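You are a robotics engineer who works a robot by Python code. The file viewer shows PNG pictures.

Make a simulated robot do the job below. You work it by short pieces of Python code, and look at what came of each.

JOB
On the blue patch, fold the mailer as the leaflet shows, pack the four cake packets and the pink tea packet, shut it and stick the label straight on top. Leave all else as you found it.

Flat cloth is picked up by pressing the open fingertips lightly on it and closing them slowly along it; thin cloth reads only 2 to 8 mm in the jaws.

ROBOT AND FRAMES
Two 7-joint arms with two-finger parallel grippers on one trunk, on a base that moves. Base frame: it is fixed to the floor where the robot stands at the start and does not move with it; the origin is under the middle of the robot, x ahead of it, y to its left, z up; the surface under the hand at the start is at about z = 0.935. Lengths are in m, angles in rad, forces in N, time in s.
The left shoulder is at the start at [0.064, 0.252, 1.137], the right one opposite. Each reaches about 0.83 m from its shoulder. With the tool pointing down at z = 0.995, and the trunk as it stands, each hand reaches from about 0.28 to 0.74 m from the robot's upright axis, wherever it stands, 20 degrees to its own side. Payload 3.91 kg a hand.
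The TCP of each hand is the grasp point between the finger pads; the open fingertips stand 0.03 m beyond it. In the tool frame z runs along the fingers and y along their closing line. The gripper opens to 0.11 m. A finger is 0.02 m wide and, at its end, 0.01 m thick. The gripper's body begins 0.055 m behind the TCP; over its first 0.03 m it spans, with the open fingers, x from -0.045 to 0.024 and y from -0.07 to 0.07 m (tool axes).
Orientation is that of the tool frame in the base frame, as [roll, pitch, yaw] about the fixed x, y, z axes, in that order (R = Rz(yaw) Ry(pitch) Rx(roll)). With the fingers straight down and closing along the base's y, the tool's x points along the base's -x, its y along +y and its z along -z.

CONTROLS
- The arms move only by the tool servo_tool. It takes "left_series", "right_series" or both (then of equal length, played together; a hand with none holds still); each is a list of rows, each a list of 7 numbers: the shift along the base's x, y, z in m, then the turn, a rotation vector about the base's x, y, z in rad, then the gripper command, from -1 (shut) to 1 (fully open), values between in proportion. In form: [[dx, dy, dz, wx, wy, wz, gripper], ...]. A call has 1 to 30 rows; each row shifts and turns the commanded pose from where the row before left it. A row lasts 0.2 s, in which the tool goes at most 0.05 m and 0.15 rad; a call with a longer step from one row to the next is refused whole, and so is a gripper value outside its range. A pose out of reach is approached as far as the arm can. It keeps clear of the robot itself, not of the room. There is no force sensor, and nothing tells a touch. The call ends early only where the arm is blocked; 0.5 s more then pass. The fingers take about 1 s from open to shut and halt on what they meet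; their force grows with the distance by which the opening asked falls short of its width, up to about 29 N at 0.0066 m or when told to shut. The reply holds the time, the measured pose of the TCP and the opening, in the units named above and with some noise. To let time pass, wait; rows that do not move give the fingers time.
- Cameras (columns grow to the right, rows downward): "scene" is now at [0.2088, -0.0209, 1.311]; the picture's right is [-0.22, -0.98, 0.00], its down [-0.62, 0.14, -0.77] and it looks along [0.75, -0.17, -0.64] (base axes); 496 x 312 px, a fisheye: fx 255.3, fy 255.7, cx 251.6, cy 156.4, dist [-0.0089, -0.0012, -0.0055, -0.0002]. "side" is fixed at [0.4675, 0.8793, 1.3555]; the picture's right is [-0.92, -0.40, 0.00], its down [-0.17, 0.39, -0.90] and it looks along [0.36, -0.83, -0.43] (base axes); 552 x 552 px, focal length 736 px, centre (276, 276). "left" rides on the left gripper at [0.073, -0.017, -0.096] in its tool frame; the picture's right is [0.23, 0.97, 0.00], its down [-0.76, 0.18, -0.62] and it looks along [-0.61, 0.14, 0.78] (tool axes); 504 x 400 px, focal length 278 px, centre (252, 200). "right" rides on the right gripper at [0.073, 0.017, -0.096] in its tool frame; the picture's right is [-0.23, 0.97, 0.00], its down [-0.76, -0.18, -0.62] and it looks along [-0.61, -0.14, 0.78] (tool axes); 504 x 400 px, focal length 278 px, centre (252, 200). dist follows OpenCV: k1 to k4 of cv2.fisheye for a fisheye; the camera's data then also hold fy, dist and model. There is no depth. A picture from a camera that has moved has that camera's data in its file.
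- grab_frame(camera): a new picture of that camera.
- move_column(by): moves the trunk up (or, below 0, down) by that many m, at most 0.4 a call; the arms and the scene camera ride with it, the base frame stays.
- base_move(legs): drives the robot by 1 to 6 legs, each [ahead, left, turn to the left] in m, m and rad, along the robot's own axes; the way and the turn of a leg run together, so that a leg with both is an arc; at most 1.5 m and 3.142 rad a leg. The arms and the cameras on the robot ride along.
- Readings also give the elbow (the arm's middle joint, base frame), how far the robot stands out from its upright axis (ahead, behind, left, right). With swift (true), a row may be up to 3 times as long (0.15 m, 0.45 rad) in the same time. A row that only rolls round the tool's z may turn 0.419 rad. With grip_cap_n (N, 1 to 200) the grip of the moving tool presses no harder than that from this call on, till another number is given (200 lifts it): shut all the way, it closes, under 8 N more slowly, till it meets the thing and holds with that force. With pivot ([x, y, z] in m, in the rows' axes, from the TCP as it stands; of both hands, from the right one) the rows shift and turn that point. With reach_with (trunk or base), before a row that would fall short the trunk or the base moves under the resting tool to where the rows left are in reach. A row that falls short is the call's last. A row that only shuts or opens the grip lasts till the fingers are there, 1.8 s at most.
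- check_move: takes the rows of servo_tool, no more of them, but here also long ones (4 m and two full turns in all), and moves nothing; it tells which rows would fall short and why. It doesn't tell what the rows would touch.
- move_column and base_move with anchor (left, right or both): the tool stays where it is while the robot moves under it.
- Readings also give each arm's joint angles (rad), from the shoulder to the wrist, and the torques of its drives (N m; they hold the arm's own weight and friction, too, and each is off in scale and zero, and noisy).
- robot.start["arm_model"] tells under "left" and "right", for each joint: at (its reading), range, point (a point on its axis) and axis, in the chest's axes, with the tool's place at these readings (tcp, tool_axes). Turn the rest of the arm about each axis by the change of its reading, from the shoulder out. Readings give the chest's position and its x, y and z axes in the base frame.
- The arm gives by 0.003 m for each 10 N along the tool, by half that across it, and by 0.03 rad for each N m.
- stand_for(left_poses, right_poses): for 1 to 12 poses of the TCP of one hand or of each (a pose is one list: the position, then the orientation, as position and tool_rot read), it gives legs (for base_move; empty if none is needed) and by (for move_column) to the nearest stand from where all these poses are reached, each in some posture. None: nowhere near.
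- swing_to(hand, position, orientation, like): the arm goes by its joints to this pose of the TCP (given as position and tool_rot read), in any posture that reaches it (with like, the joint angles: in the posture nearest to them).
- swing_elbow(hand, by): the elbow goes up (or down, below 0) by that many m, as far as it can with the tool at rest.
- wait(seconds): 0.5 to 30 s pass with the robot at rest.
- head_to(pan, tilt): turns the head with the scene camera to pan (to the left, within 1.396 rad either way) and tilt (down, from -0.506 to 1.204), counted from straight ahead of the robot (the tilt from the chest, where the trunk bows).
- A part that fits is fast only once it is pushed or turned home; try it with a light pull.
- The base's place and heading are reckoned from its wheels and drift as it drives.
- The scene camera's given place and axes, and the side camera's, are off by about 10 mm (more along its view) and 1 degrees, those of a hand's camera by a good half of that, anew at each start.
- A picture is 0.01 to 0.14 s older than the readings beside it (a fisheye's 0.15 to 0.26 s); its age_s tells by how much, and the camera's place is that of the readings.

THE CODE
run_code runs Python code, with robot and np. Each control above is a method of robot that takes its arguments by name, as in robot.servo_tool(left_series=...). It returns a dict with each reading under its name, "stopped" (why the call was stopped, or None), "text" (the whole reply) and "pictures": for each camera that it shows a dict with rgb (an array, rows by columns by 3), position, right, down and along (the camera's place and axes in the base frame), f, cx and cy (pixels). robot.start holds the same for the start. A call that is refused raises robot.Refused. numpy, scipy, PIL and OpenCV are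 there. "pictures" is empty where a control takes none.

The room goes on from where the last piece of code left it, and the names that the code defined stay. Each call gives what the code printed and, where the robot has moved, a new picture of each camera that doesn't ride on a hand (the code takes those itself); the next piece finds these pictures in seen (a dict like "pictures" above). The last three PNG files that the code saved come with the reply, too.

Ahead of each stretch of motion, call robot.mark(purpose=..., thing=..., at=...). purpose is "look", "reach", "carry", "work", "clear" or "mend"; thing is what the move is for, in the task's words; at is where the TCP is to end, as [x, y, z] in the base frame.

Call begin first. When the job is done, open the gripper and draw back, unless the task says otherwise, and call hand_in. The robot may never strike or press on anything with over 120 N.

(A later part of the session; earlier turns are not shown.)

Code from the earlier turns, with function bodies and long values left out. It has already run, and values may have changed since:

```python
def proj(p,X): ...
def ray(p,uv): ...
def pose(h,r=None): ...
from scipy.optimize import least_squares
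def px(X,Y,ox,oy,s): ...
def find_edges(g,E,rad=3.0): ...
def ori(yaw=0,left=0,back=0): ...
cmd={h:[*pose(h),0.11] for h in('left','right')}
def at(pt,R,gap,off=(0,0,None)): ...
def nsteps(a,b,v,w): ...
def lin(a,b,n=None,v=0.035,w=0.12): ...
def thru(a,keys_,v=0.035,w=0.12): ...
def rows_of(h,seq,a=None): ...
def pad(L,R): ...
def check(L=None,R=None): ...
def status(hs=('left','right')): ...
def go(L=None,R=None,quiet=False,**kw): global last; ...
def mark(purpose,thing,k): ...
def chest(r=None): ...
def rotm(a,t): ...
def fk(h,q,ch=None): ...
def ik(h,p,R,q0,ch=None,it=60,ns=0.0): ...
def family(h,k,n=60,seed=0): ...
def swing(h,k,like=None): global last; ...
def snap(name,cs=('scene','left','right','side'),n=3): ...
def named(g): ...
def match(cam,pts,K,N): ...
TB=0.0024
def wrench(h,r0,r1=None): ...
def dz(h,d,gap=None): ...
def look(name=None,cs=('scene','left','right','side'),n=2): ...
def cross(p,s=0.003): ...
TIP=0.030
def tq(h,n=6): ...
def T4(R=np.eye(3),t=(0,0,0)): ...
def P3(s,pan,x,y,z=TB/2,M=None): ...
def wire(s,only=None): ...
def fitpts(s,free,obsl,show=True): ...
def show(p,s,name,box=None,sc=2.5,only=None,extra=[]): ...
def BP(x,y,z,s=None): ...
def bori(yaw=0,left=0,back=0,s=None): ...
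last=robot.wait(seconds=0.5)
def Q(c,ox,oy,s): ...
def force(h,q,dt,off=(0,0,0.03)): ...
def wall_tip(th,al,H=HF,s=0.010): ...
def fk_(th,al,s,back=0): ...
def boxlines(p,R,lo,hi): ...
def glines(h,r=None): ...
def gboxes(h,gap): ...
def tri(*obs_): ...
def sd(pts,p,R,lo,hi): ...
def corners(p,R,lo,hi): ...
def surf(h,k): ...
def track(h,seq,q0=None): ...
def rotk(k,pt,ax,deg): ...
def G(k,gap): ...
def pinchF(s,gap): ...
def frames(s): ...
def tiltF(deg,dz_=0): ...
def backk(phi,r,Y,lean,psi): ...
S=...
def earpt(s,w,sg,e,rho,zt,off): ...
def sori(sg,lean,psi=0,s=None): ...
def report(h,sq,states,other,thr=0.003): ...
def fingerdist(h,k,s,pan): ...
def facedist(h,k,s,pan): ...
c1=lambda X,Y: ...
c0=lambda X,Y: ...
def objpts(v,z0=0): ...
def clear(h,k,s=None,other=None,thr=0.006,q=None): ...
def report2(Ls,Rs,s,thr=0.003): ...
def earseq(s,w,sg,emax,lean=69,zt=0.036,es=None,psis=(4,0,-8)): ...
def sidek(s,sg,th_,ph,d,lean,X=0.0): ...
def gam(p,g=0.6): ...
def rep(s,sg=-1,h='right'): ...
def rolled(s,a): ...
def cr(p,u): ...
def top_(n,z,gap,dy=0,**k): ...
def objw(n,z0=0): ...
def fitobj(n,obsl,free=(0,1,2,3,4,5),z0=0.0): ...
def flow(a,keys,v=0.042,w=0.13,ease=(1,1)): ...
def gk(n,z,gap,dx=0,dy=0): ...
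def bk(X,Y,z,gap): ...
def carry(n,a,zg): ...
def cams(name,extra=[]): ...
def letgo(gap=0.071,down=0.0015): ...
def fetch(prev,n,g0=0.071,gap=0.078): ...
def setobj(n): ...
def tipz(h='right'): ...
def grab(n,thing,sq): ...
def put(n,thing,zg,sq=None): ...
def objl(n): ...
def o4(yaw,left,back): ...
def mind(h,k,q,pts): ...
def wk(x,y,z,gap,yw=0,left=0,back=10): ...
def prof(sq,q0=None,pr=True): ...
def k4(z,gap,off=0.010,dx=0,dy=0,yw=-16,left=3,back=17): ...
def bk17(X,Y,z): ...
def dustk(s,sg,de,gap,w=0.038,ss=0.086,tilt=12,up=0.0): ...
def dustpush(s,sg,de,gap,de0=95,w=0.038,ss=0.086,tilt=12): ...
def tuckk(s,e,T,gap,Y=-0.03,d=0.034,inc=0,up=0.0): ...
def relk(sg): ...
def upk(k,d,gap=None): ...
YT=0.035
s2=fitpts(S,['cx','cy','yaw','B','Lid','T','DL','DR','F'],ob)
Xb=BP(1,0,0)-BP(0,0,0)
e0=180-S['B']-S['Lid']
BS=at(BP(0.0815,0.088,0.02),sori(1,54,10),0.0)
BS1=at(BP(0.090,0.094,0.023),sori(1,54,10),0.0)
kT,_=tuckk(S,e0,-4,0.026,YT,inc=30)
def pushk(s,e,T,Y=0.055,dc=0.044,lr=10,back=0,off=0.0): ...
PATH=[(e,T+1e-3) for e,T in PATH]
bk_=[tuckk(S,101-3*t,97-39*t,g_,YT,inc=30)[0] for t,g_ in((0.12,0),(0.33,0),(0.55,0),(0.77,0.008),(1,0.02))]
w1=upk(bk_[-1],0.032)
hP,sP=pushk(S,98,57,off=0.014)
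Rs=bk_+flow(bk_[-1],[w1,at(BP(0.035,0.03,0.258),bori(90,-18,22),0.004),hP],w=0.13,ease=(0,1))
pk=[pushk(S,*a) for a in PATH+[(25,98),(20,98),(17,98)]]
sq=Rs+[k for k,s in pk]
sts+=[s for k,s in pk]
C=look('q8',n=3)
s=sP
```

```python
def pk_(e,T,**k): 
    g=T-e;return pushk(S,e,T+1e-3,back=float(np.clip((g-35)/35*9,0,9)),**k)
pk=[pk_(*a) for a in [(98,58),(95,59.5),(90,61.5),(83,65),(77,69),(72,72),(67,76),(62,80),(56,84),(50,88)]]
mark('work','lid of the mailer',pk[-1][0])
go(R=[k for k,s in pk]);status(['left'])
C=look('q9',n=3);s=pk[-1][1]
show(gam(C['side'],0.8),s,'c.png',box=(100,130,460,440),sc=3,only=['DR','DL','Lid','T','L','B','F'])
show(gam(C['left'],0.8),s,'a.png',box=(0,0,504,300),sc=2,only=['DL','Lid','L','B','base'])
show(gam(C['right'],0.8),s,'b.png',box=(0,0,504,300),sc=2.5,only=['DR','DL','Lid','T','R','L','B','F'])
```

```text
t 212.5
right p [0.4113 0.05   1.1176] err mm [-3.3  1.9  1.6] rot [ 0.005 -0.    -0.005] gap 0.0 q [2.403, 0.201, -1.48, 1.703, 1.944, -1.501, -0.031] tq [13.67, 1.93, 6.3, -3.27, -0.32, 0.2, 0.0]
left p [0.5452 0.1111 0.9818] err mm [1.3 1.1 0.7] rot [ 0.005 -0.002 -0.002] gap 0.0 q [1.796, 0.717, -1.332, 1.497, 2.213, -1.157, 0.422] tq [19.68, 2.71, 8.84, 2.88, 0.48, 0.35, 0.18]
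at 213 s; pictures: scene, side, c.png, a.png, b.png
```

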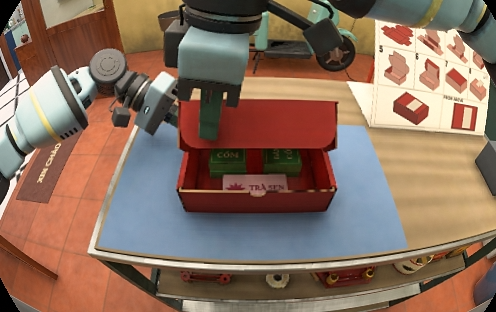

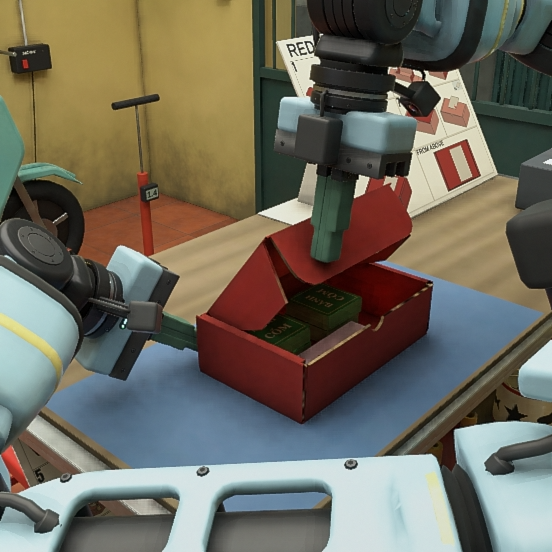

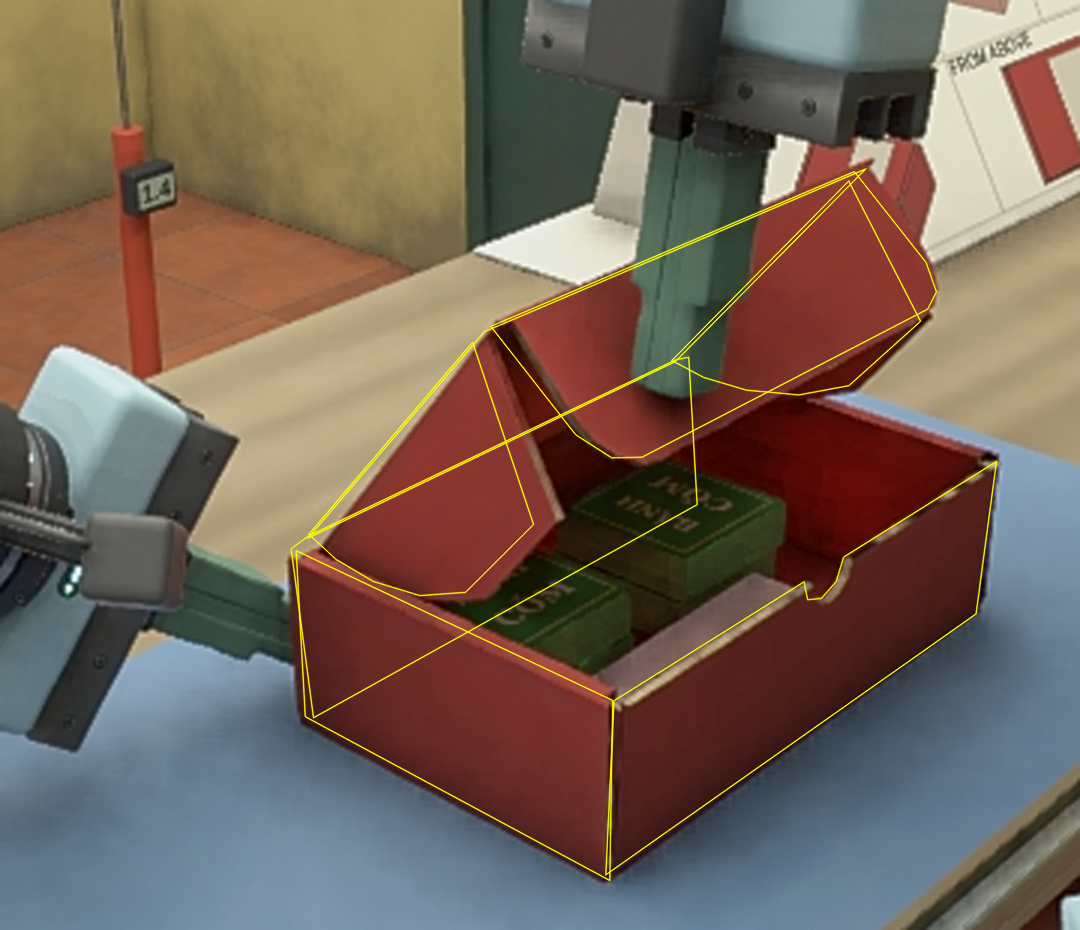

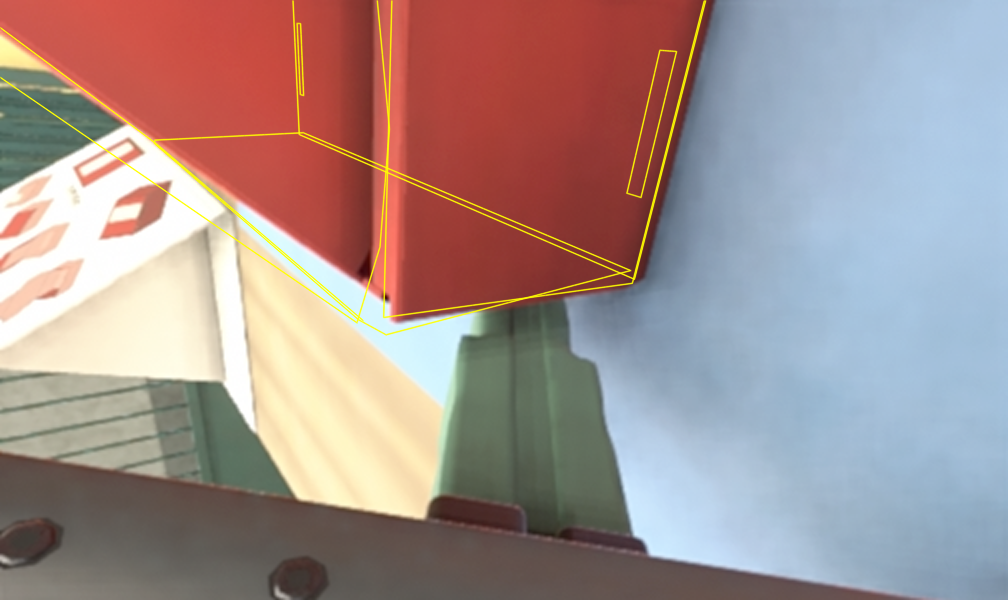

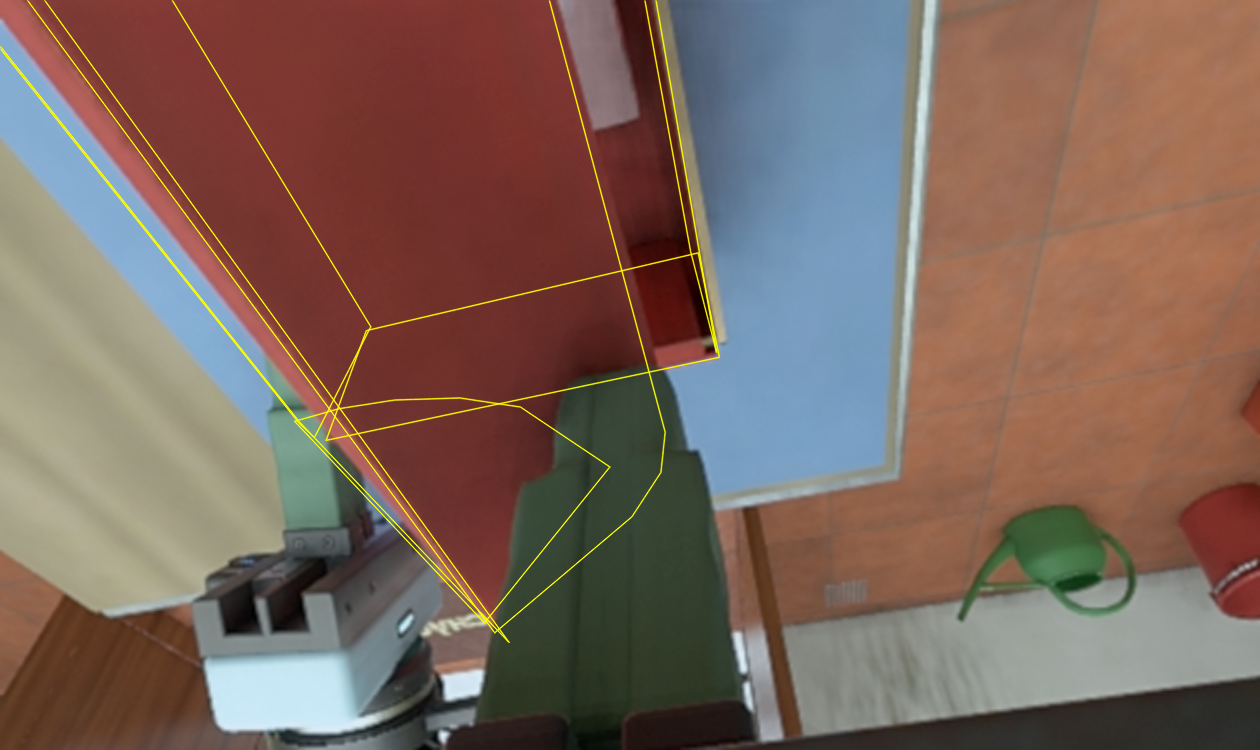

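```python
ql=Q(C['left'],0,0,2);qr=Q(C['right'],0,0,2.5);qd=Q(C['side'],100,130,3)
def fitlines(s,free,obsl,lines):
    "points as in fitpts, plus pixels that lie on a panel's edge (camera,panel,a,b,pixel)"
    sc=np.array([0.001 if k in('cx','cy') else 1. for k in free])
    def rs(v):
        s2=dict(s);s2.update({k:s[k]+a*c for k,a,c in zip(free,v,sc)});M=frames(s2)
        o=[proj(c,P3(s2,pan,*q,M=M))-uv for c,pan,q,uv in obsl]
        for c,pan,a,b,uv in lines:
            A_p,B_p=P3(s2,pan,*a,M=M),P3(s2,pan,*b,M=M);n=np.cross(A_p-c['position'],B_p-c['position']);n/=np.linalg.norm(n);d=ray(c,uv)
            o.append([n@d/np.linalg.norm(d)*c['f']])
        return np.concatenate(o+[v*0.01])
    so=least_squares(rs,np.zeros(len(free)),loss='soft_l1');s2=dict(s);s2.update({k:float(s[k]+a*c) for k,a,c in zip(free,so.x,sc)})
    print({k:round(s2[k],4) for k in free},np.round(so.fun[:-len(free)],1).tolist());return s2
def LN(c,ox,oy,s_): return lambda pan,a,b,X,Y:(c,pan,a,b,np.array(px(X,Y,ox,oy,s_)))
lr=LN(C['right'],0,0,2.5);ld=LN(C['side'],100,130,3)
TE=((0.315,-0.07,-TB/2),(0.315,0.07,-TB/2));FE=((-0.13,-0.1,0),(-0.13,0.1,0))
ob=[ql('L',(0.068,0.108,-TB/2),643,277),ql('B',(0.13,0.1055,0),387,298),ql('Lid',(0.1315,0.0975,0),362,280),
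 qr('F',(-0.13,0.1055,0),720,341),qd('F',(-0.13,0.1055,0),619,705),qd('F',(-0.13,-0.1055,0),996,461),qd('L',(-0.068,0.108,-TB/2),607,882),qd('F',(-0.0665,-0.1055,-TB/2),981,617),
 qd('DL',(0.233,0.151,0),560,517),qd('Lid',(0.259,0.0975,0),495,325),qd('Lid',(0.259,-0.0975,0),870,163)]
ln=[lr('T',*TE,557,0),lr('T',*TE,655,365),lr('F',*FE,661,0),ld('T',*TE,760,410)]
s2=fitlines(dict(s,B=91,Lid=38,DL=88,DR=88),['cx','cy','yaw','B','Lid','T','F'],ob,ln)
def lidrep(s):
    Bi=np.linalg.inv(frames(s)['base']);f=lambda p:np.round((Bi@np.r_[p,1])[[0,2]]*1e3,1)
    k=pose('right');Mi=np.linalg.inv(frames(s)['T']);sg=np.sign(k[1][0,1])
    c=k[0]+k[1]@[0,sg*0.006,TIP-0.004];cl=(Mi@np.r_[c,1])
    print('e',round(180-s['B']-s['Lid'],1),'T',round(s['T'],1),'tuck tip (outer)',f(P3(s,'T',0.315,0,-TB/2)),'front wall top (inner)',f(P3(s,'F',-0.13,0.03,TB/2)),'contact d %.4f off %.4f'%(cl[0]-0.259,-cl[2]-TB/2-0.004))
lidrep(s2)
show(gam(C['right'],0.8),s2,'b.png',box=(0,0,504,300),sc=2.5,only=['Lid','T','F'])
```

```text
{'cx': 0.4598, 'cy': -0.0022, 'yaw': 0.7626, 'B': 89.8793, 'Lid': 38.6071, 'T': 98.2615, 'F': 89.2988} [0.5, 0.9, 0.2, -0.8, -1.7, 1.0, 0.7, 3.3, 0.2, -1.1, 0.2, -0.2, 1.2, 1.2, 0.3, -0.6, -0.3, 0.7, 0.6, 0.1, 1.2, -0.5, -0.1, 0.0, -0.3, -1.9]
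e 51.5 T 98.3 tuck tip (outer) [-52.  124.8] front wall top (inner) [-66.1  63.5] contact d 0.0324 off 0.0038
at 213 s; pictures: b.png
```

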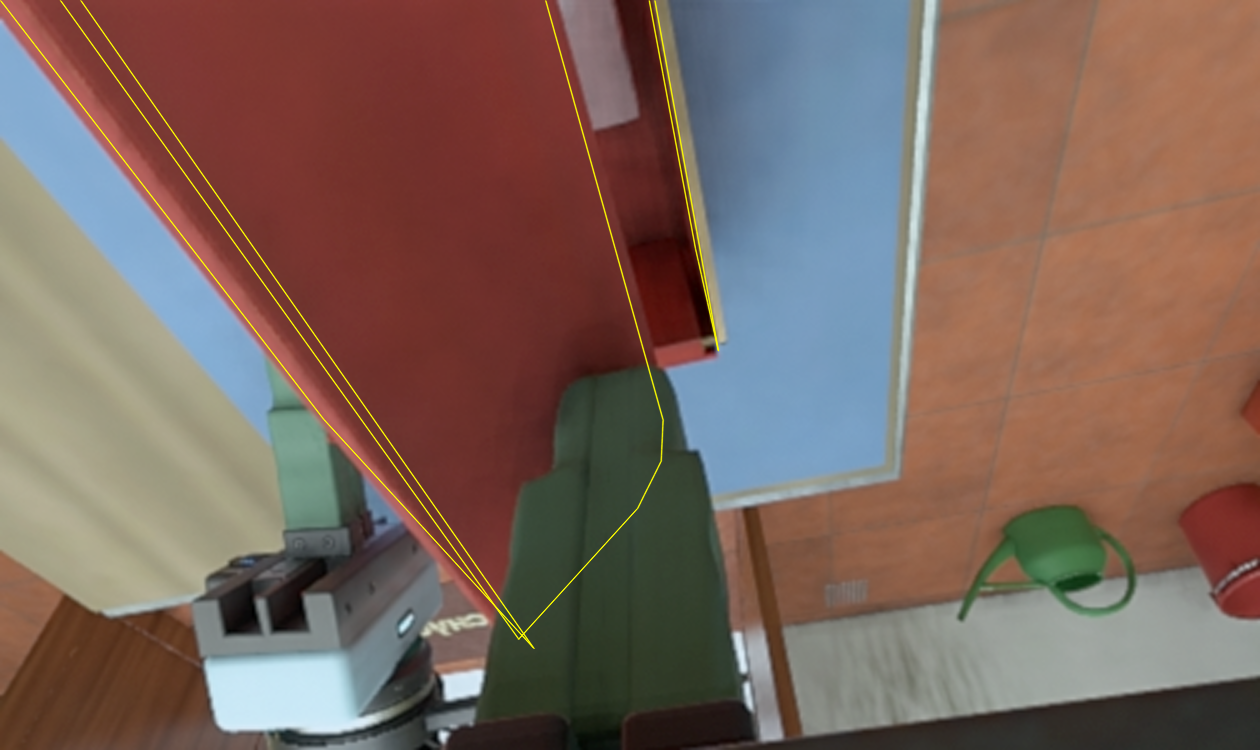

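```python
S.update({k:s2[k] for k in ['cx','cy','B','Lid','T','F']});S.update(yaw=0.5,DL=88,DR=88)
pm,Rm=pose('right');Yc=0.053;dcur=0.0324
cw=P3(S,'T',0.259+dcur,Yc,-TB/2);ct=Rm.T@(cw-pm);errv=pm-cmd['right'][0];print(ct,errv)
def pk2(e,T,back,d=dcur):
    s=dict(S,Lid=180-S['B']-e,T=T);R=bori(90,-10,back);return [P3(s,'T',0.259+d,Yc,-TB/2)-R@ct-errv*[1,1,0.5],R,0.0],s
pk=[pk2(*a) for a in [(47,99,3,0.0323),(41,100,5,0.0321),(35,101.5,7,0.0319),(30,103,9,0.0317),(27.5,103,9,0.0316)]]
for k,s in pk+[pk2(21,103,10,0.0315),pk2(17,103,11,0.0315)]:
    Bi=np.linalg.inv(frames(s)['base']);print(np.round((Bi@np.r_[P3(s,'T',0.315,0,-TB/2),1])[[0,2]]*1e3,1),clear('right',[k[0]+errv,k[1],0],s,thr=0.005))
mark('work','lid of the mailer',pk[-1][0])
go(R=[k for k,s in pk]);status(['left'])
C=look('q10',n=3);s=pk[-1][1]
show(gam(C['side'],0.8),s,'c.png',box=(160,200,460,440),sc=4,only=['Lid','T','F'])
show(gam(C['left'],0.8),s,'a.png',box=(0,0,504,300),sc=2,only=['DL','Lid','L','B','base'])
show(gam(C['right'],0.7),s,'b.png',box=(100,0,400,250),sc=4,only=['T','F'])
```

```text
[ 0.00500403 -0.0118861   0.03063577] [-0.00328105  0.00189166  0.0016323 ]
[-55.7 114.9] f-/T:2
[-59.5 101.3] f-/T:3
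[-61.2  87.3] f-/T:3
[-61.3  75.5] f-/T:2
[-61.6  70. ] f-/T:2
[-61.4  55.4] f-/T:2
[-60.4  46.5] f-/T:2 F-/Lid:4 F-/T:4
t 213.8
right p [0.3871 0.0488 1.067 ] err mm [-3.5  0.5  0.7] rot [0.002 0.005 0.001] gap 0.0 q [2.4, 0.216, -1.567, 1.929, 1.758, -1.37, 0.159] tq [13.26, 2.17, 6.19, -3.25, -0.67, -0.23, 0.09]
left p [0.5458 0.1115 0.9817] err mm [1.9 1.5 0.6] rot [ 0.005 -0.002 -0.   ] gap 0.0 q [1.796, 0.717, -1.332, 1.496, 2.213, -1.155, 0.422] tq [19.2, 2.08, 8.57, 3.33, 0.58, 0.12, 0.17]
at 214 s; pictures: scene, side, c.png, a.png, b.png
```

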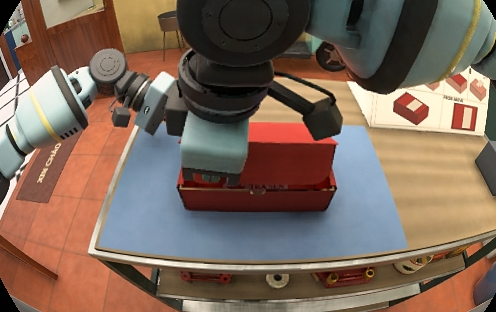

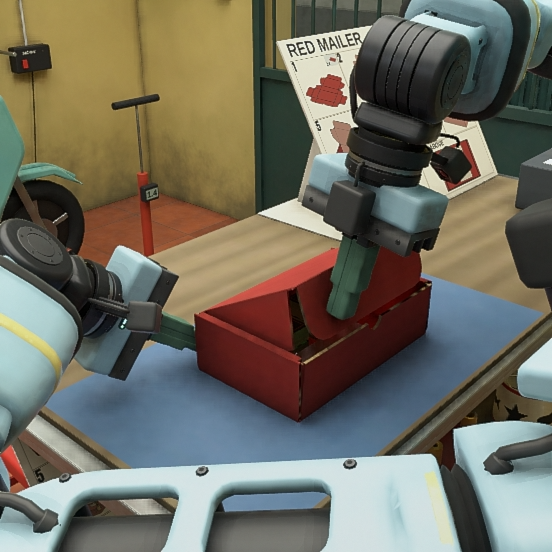

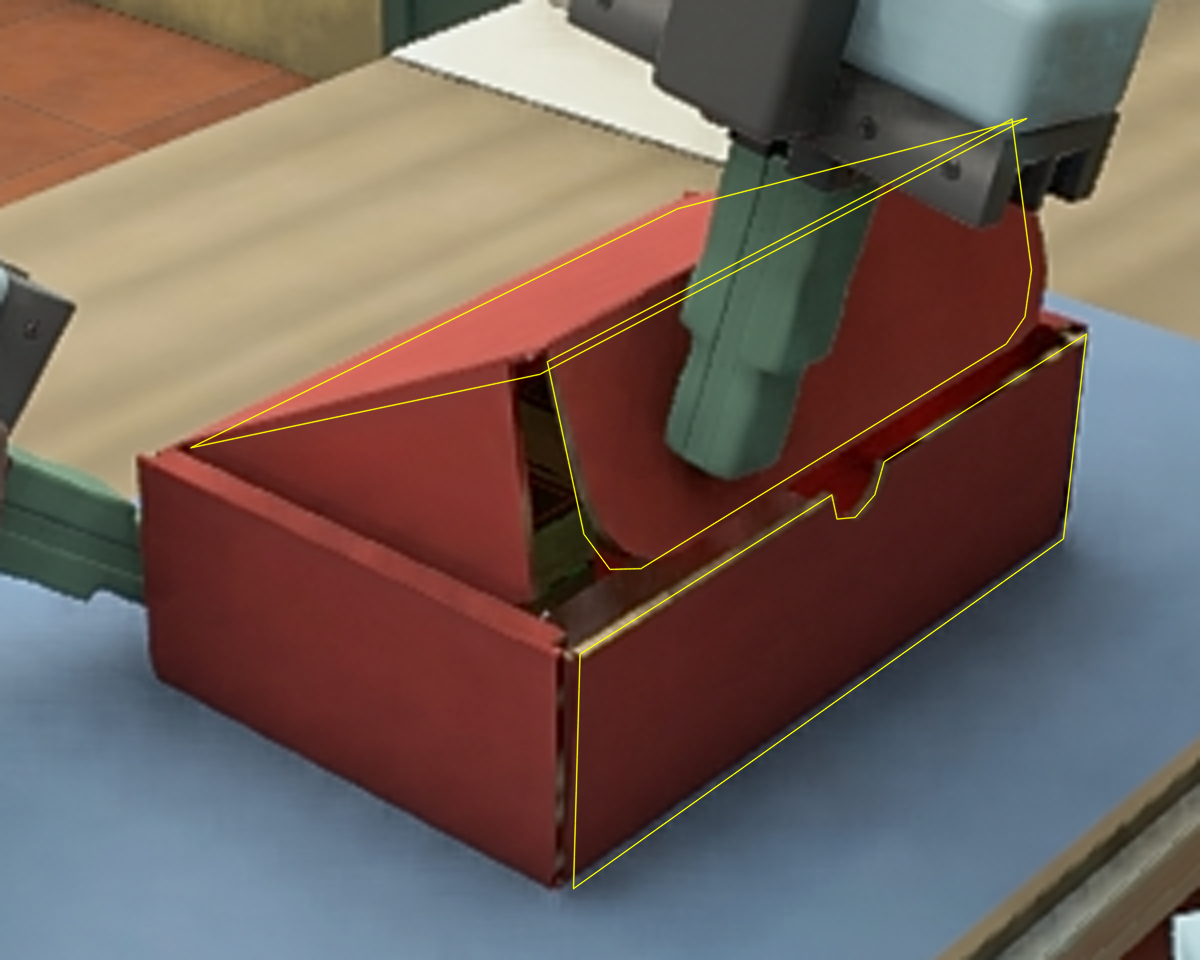

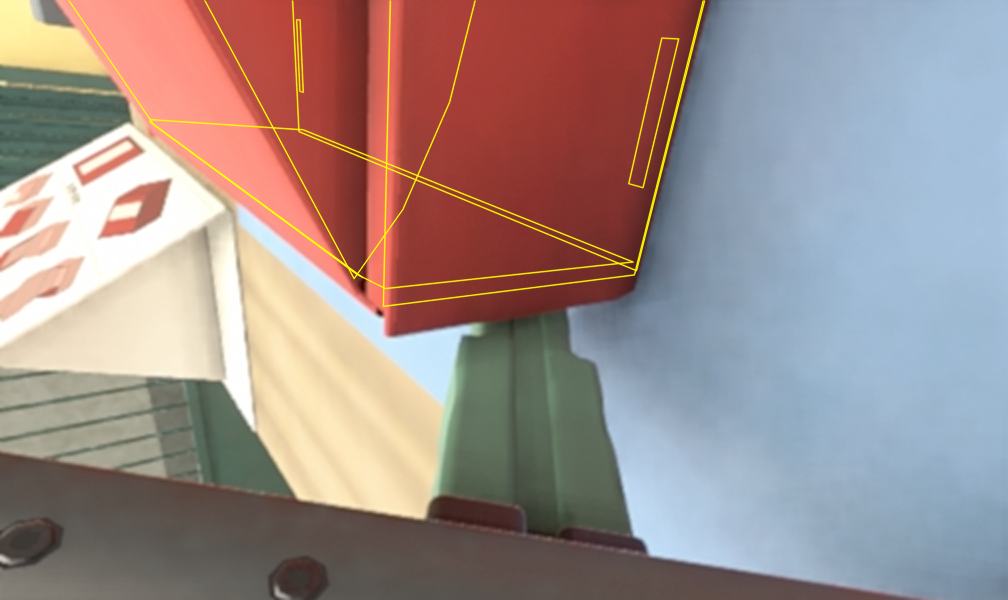

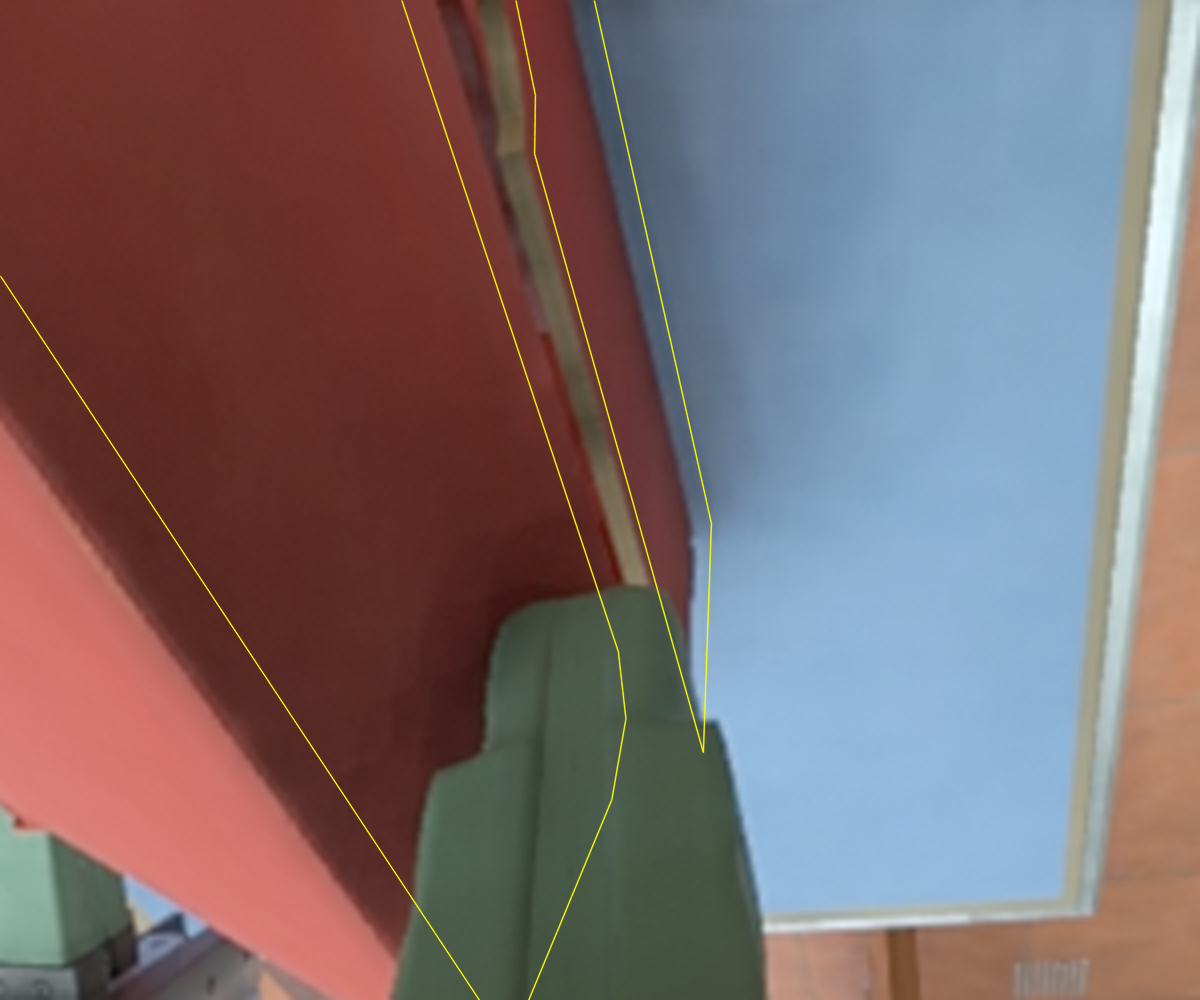

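```python
ql=Q(C['left'],0,0,2);qr=Q(C['right'],100,0,4);qd=Q(C['side'],160,200,4);lr=LN(C['right'],100,0,4);ld=LN(C['side'],160,200,4)
ob=[ql('L',(0.068,0.108,-TB/2),633,292),ql('B',(0.13,0.1055,0),380,313),qr('F',(-0.13,0.011,0),512,153),
 qd('F',(-0.13,0.1055,0),574,657),qd('F',(-0.13,-0.1055,0),1083,333),qd('L',(-0.068,0.108,-TB/2),553,887),qd('F',(-0.0665,-0.1055,-TB/2),1062,540),qd('Lid',(0.259,0.0975,0),530,358)]
FB=((-0.0665,-0.1,-TB/2),(-0.0665,0.1,-TB/2))
ln=[lr('T',*TE,438,0),lr('T',*TE,540,332),lr('T',*TE,614,585),lr('F',*FE,635,580),lr('F',*FB,570,0),lr('F',*FB,692,530),ld('T',*TE,722,517)]
s2=fitlines(s,['cx','yaw','B','Lid','T','F'],ob,ln);lidrep(s2)
show(gam(C['right'],0.7),s2,'b.png',box=(100,0,400,250),sc=4,only=['T','F'])
```

```text
{'cx': 0.4645, 'yaw': 0.1844, 'B': 91.63, 'Lid': 60.2281, 'T': 97.9235, 'F': 88.0531} [0.9, 3.4, 1.8, -0.2, 0.9, 2.1, -1.2, -1.8, -0.7, -0.2, -0.0, 1.2, -1.3, -0.8, -1.7, 0.1, -0.3, -0.3, 0.6, 0.4, 1.4, 1.4, 0.4]
e 28.1 T 97.9 tuck tip (outer) [-68.3  73. ] front wall top (inner) [-67.5  63.5] contact d 0.0323 off 0.0039
at 214 s; pictures: b.png
```

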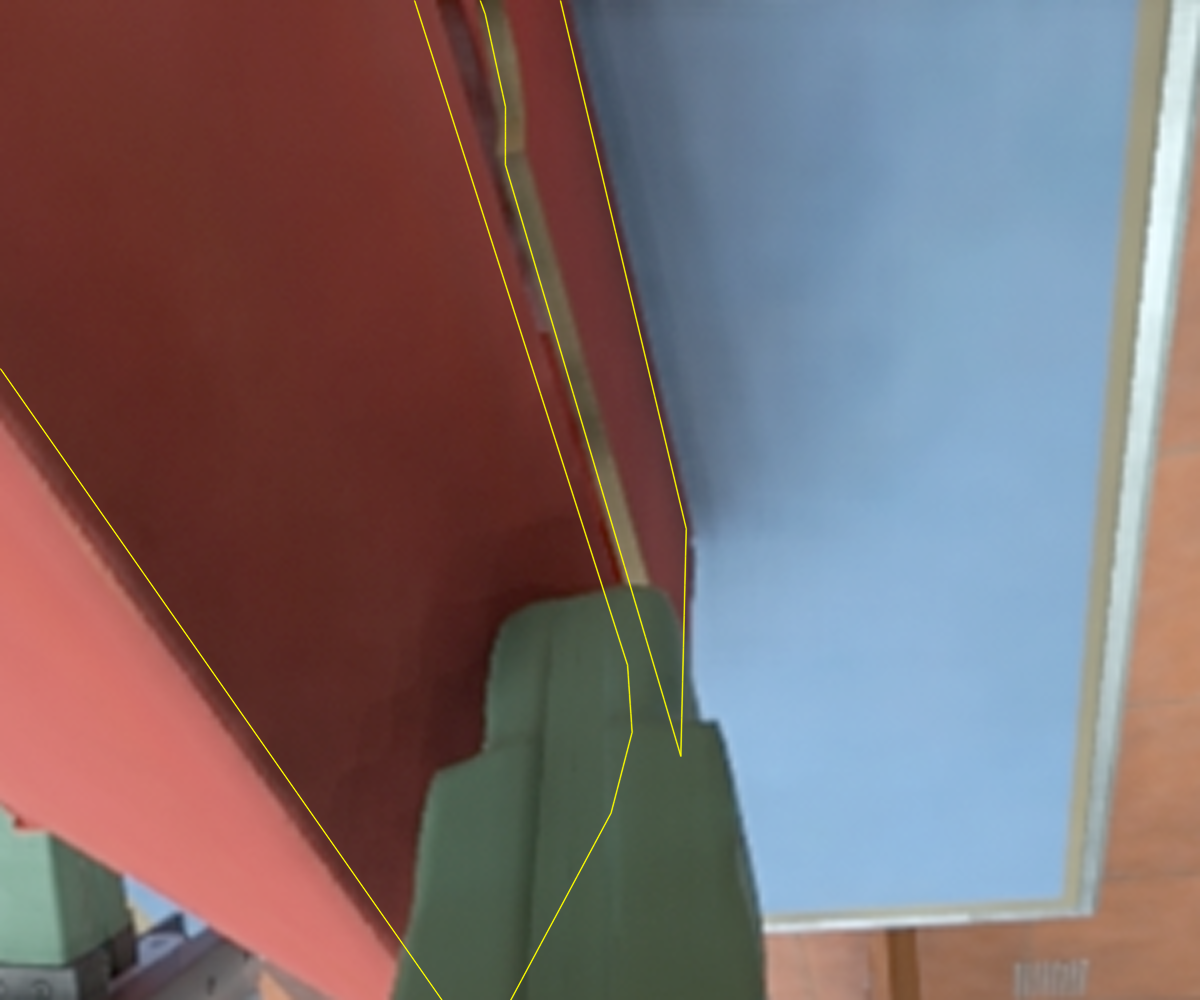

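```python
S.update({k:s2[k] for k in ['cx','yaw','B','Lid','T','F']})
r0,l0=cmd['right'],cmd['left']
r1=[r0[0]+Xb*0.0035+[0,0,-0.002],r0[1],0.0];l1=[l0[0]-Xb*0.0015,l0[1],0.0]
mark('work','tuck flap of the lid',r1)
go([l1,l1],[r1,r1])
C=look('q11',n=3);s=S
show(gam(C['side'],0.8),s,'c.png',box=(160,200,460,440),sc=4,only=['Lid','T','F'])
show(gam(C['right'],0.7),None,'b.png',box=(100,0,400,250),sc=4,only=['T','F'])
```

```text
t 214.3
left p [0.5457 0.1115 0.982 ] err mm [3.3 1.5 0.9] rot [ 0.004 -0.004  0.002] gap 0.0 q [1.796, 0.721, -1.332, 1.501, 2.211, -1.154, 0.424] tq [18.69, 2.4, 8.4, 4.04, 0.74, -0.12, 0.19]
right p [0.391  0.0479 1.0642] err mm [-3.  -0.4 -0.1] rot [0.    0.006 0.001] gap 0.0 q [2.395, 0.215, -1.573, 1.92, 1.754, -1.37, 0.15] tq [13.87, 2.21, 6.52, -4.09, -0.79, 0.01, -0.02]
at 214 s; pictures: scene, side, c.png, b.png
```

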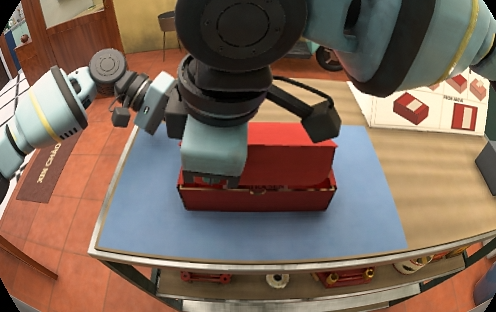

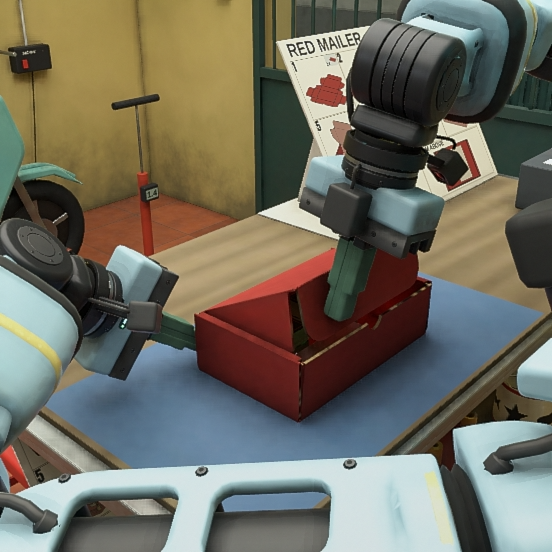

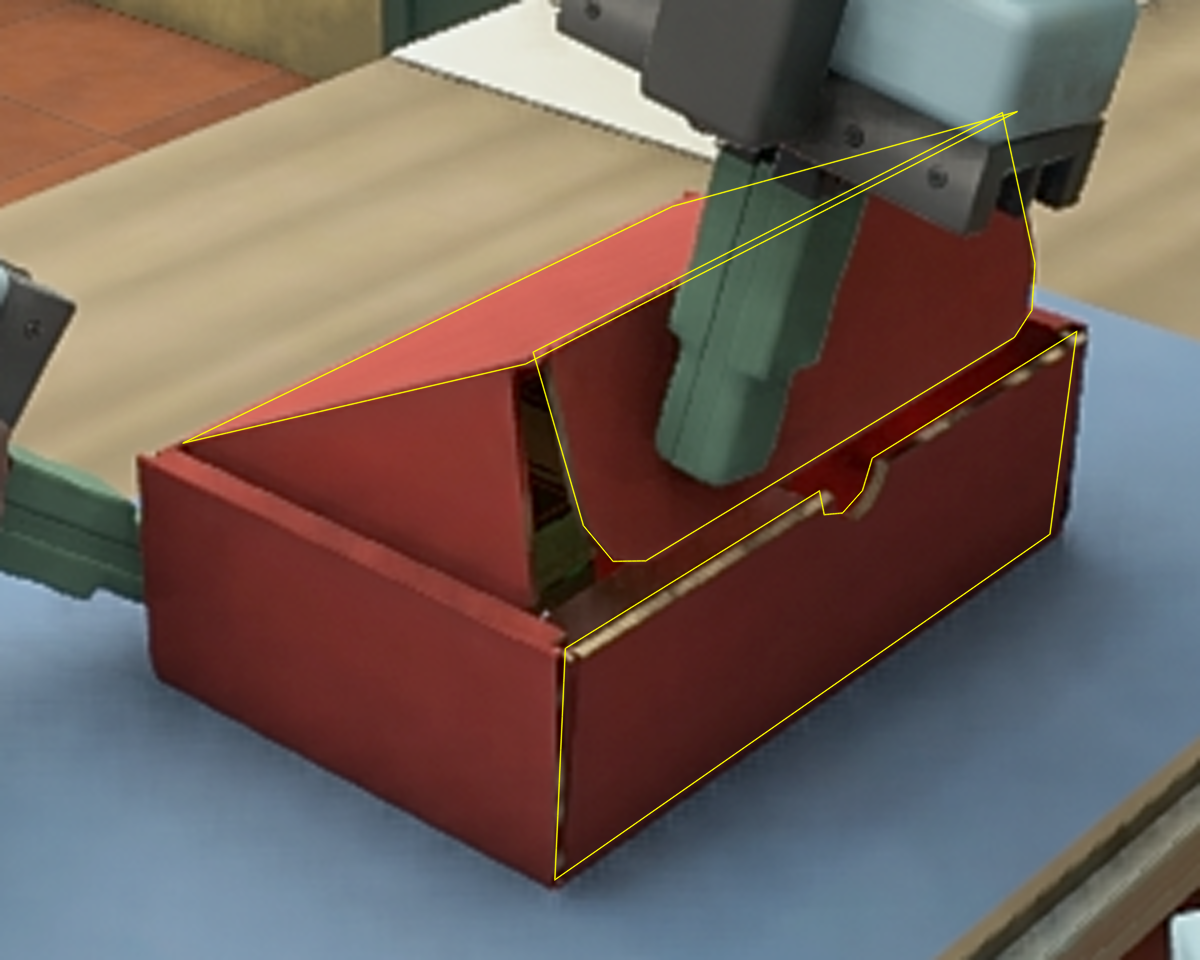

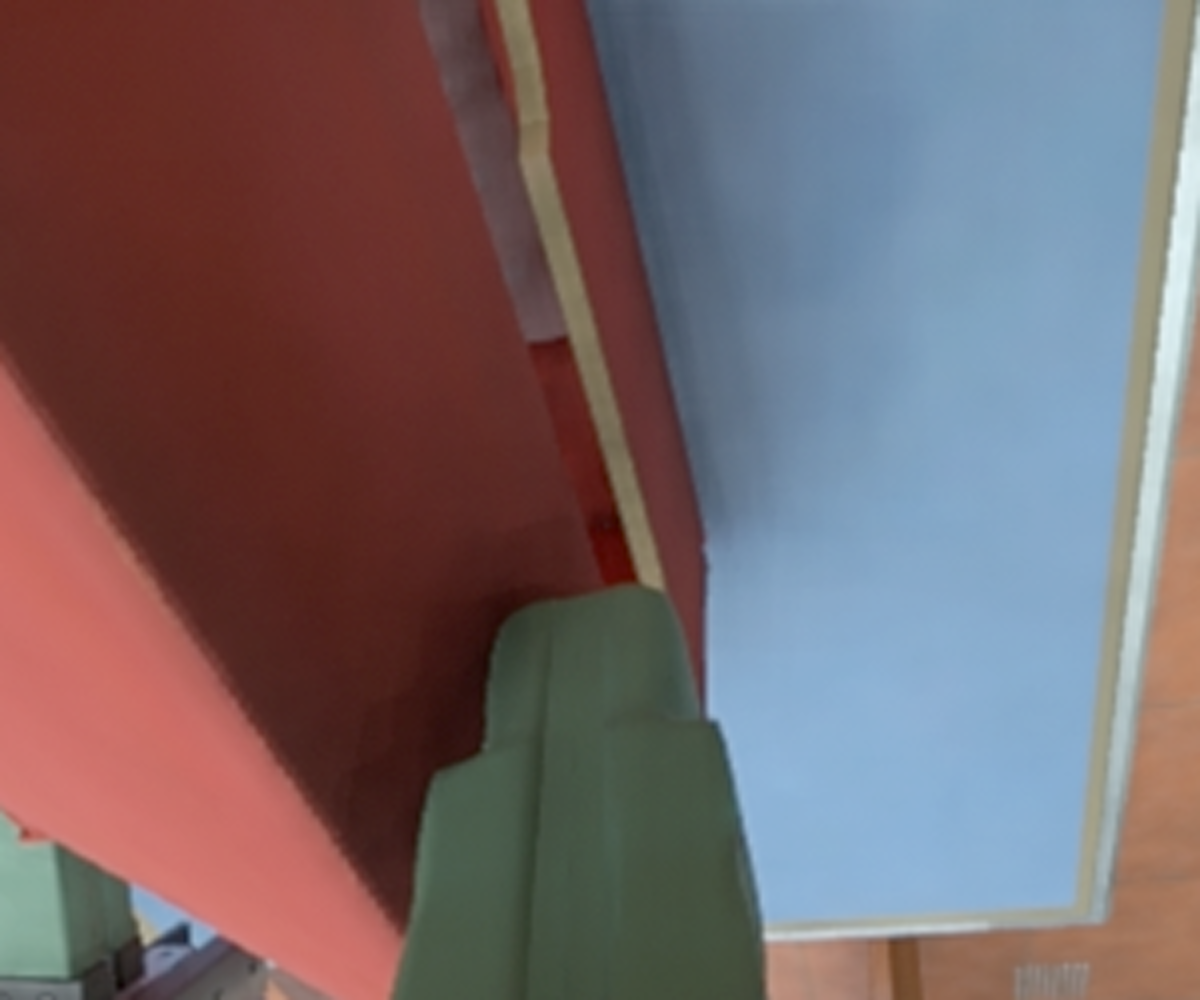

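```python
r0=cmd['right'];tp=r0[0]+r0[1]@[0,0,TIP]
e1=at(tp+Xb*(-0.001)+[0,0,-0.008],bori(90,-10,10),0.0);e2=at(tp+Xb*(-0.003)+[0,0,-0.0155],bori(90,-10,11.5),0.0);e3=at(tp+Xb*(-0.0055)+[0,0,-0.0215],bori(90,-10,12),0.0)
mark('work','tuck flap of the lid',e3)
go(R=[e1,e2,e3]);status(['left'])
C=look('q12',n=3);s=dict(S,cx=0.463,B=91,Lid=72,T=100)
print(tipz()-BP(0,0,0))
show(gam(C['side'],0.8),s,'c.png',box=(160,200,460,440),sc=4,only=['Lid','T','F'])
show(gam(C['right'],0.7),None,'b.png',box=(100,0,400,250),sc=4,only=['T','F'])
```

```text
t 215.2
right p [0.385  0.0476 1.0432] err mm [-2.  -0.8  0.7] rot [0.002 0.006 0.007] gap 0.0 q [2.384, 0.209, -1.611, 1.993, 1.655, -1.333, 0.241] tq [13.86, 1.96, 6.88, -3.36, -0.68, -0.01, 0.06]
left p [0.5456 0.1116 0.982 ] err mm [3.2 1.6 0.9] rot [ 0.004 -0.004  0.002] gap 0.0 q [1.796, 0.721, -1.332, 1.501, 2.211, -1.152, 0.424] tq [18.78, 2.02, 8.31, 3.68, 0.76, -0.2, 0.16]
[-0.07352988  0.05497996  0.07077863]
at 215 s; pictures: scene, side, c.png, b.png
```

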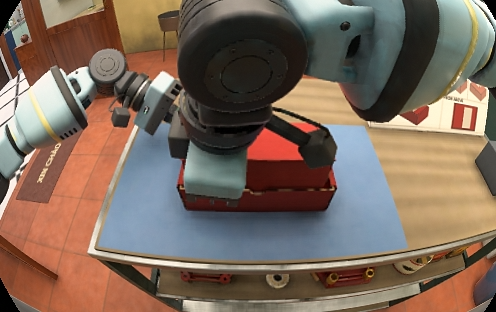

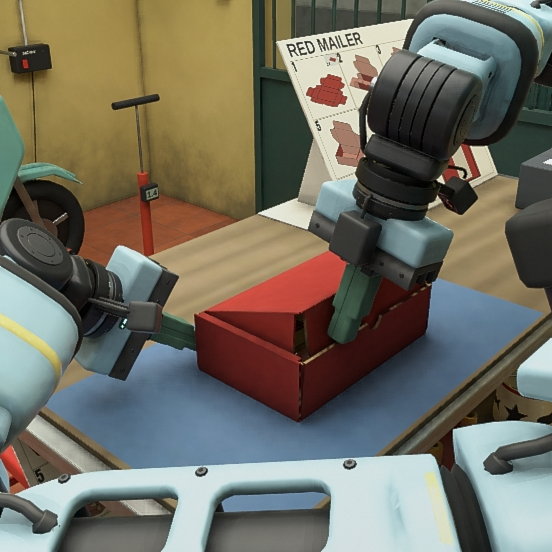

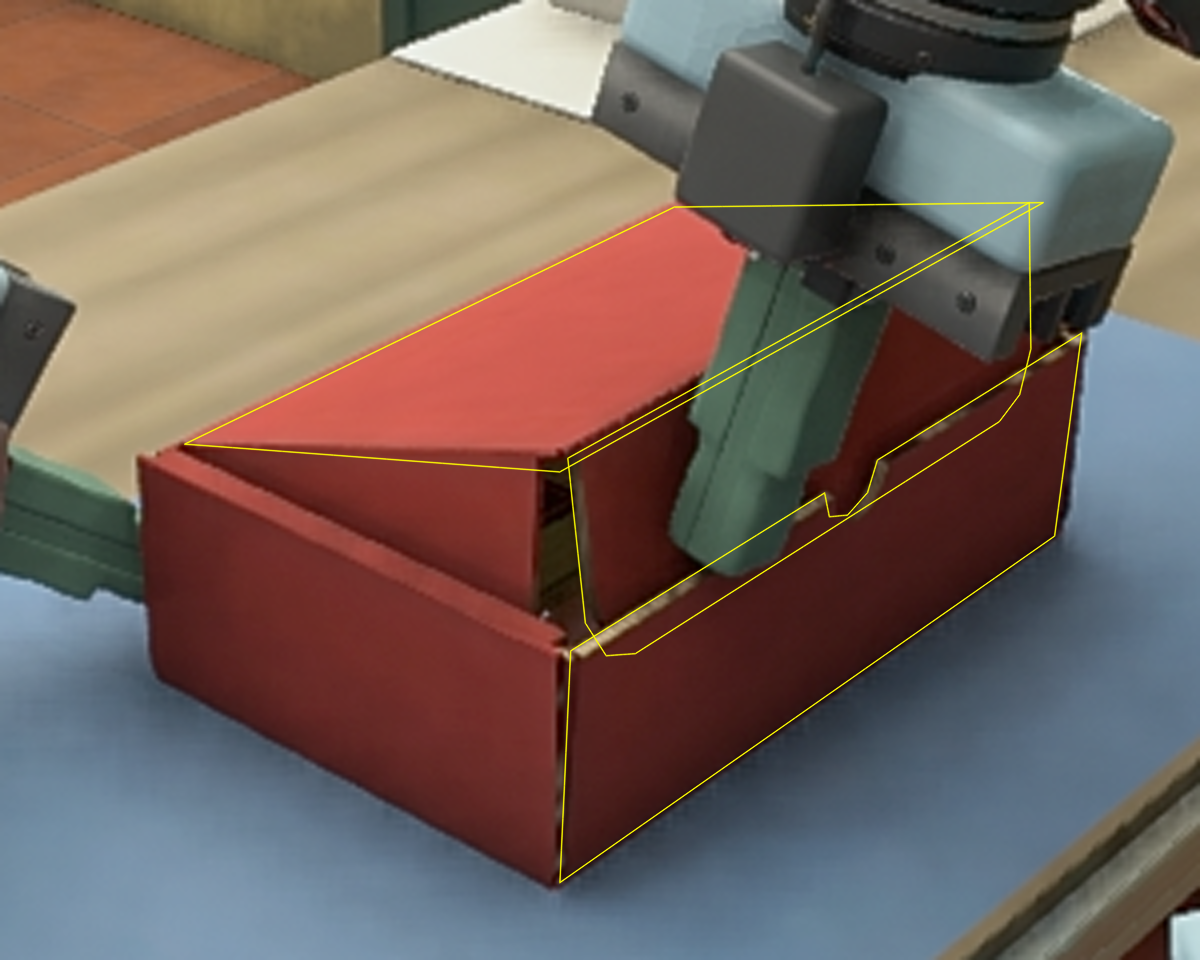

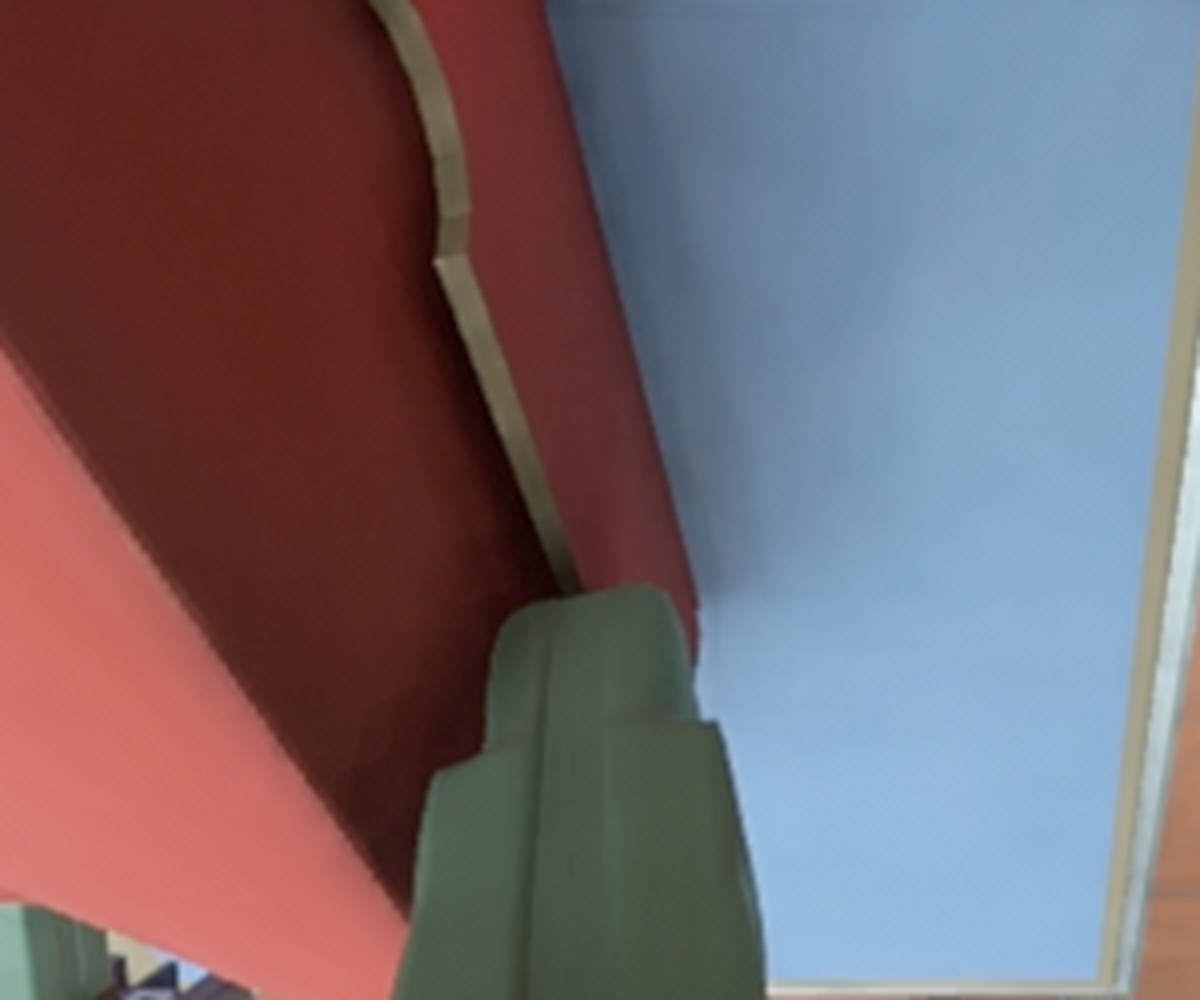

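```python
S.update(cx=0.4635,B=91,Lid=71,T=99,yaw=0.3,F=88.3)
Yb=BP(0,1,0)-BP(0,0,0);Xb=BP(1,0,0)-BP(0,0,0)
def lidtouch(e,up=0.0,s_=0.085,Y=0.078,lean=42):
    s=dict(S,Lid=180-S['B']-e);R=sori(1,lean,0);M=frames(s)['Lid'];p=(M@[0.1315+s_,Y,-TB/2,1])[:3]
    return at(p+[0,0,up]-R@[0.009,0.008,-0.001],R,0.0),s
l0,r0=cmd['left'],cmd['right']
kt,_=lidtouch(18,up=-0.001)
Ls=flow(l0,[at(BP(0.094,0.102,0.045),sori(1,53,9),0.0),at(BP(0.082,0.105,0.092),sori(1,49,6),0.0),at(BP(0.02,0.085,0.116),sori(1,44,2),0.0),lidtouch(18,up=0.010)[0],kt],v=0.035)
r1=[r0[0]-Xb*0.001,r0[1],0.0]
for k,(q_,e) in zip(Ls,track('left',Ls)):
    print(np.round(k[0]+k[1]@[0,0,TIP]-BP(0,0,0),3),np.round(q_,2),clear('left',k,S,other=r0,q=q_,thr=0.004))
print(facedist('left',kt,S,'Lid'))
k0,s0=lidtouch(0);print(clear('left',k0,dict(s0,T=88),thr=0.004))
check(Ls,[r1])
```

```text
[0.088 0.098 0.032] [ 1.82  0.71 -1.32  1.45  2.22 -1.19  0.42] 
[0.091 0.104 0.064] [ 1.89  0.72 -1.33  1.47  2.21 -1.21  0.5 ] 
[0.08  0.105 0.094] [ 1.97  0.76 -1.34  1.56  2.18 -1.21  0.63] 
[0.051 0.097 0.11 ] [ 2.03  0.8  -1.35  1.71  2.14 -1.17  0.79] 
[0.017 0.084 0.116] [ 2.08  0.83 -1.38  1.87  2.07 -1.12  0.97] 
[-0.006  0.071  0.109] [ 2.1   0.83 -1.41  1.98  2.01 -1.07  1.11] 
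[-0.006  0.071  0.097] [ 2.09  0.84 -1.43  1.99  1.99 -1.05  1.1 ] f+/Lid:-2 f-/Lid:4
-0.001330465216061415
f+/Lid:-1
CHECK: every row is in reach
at 215 s; pictures: scene, side
```

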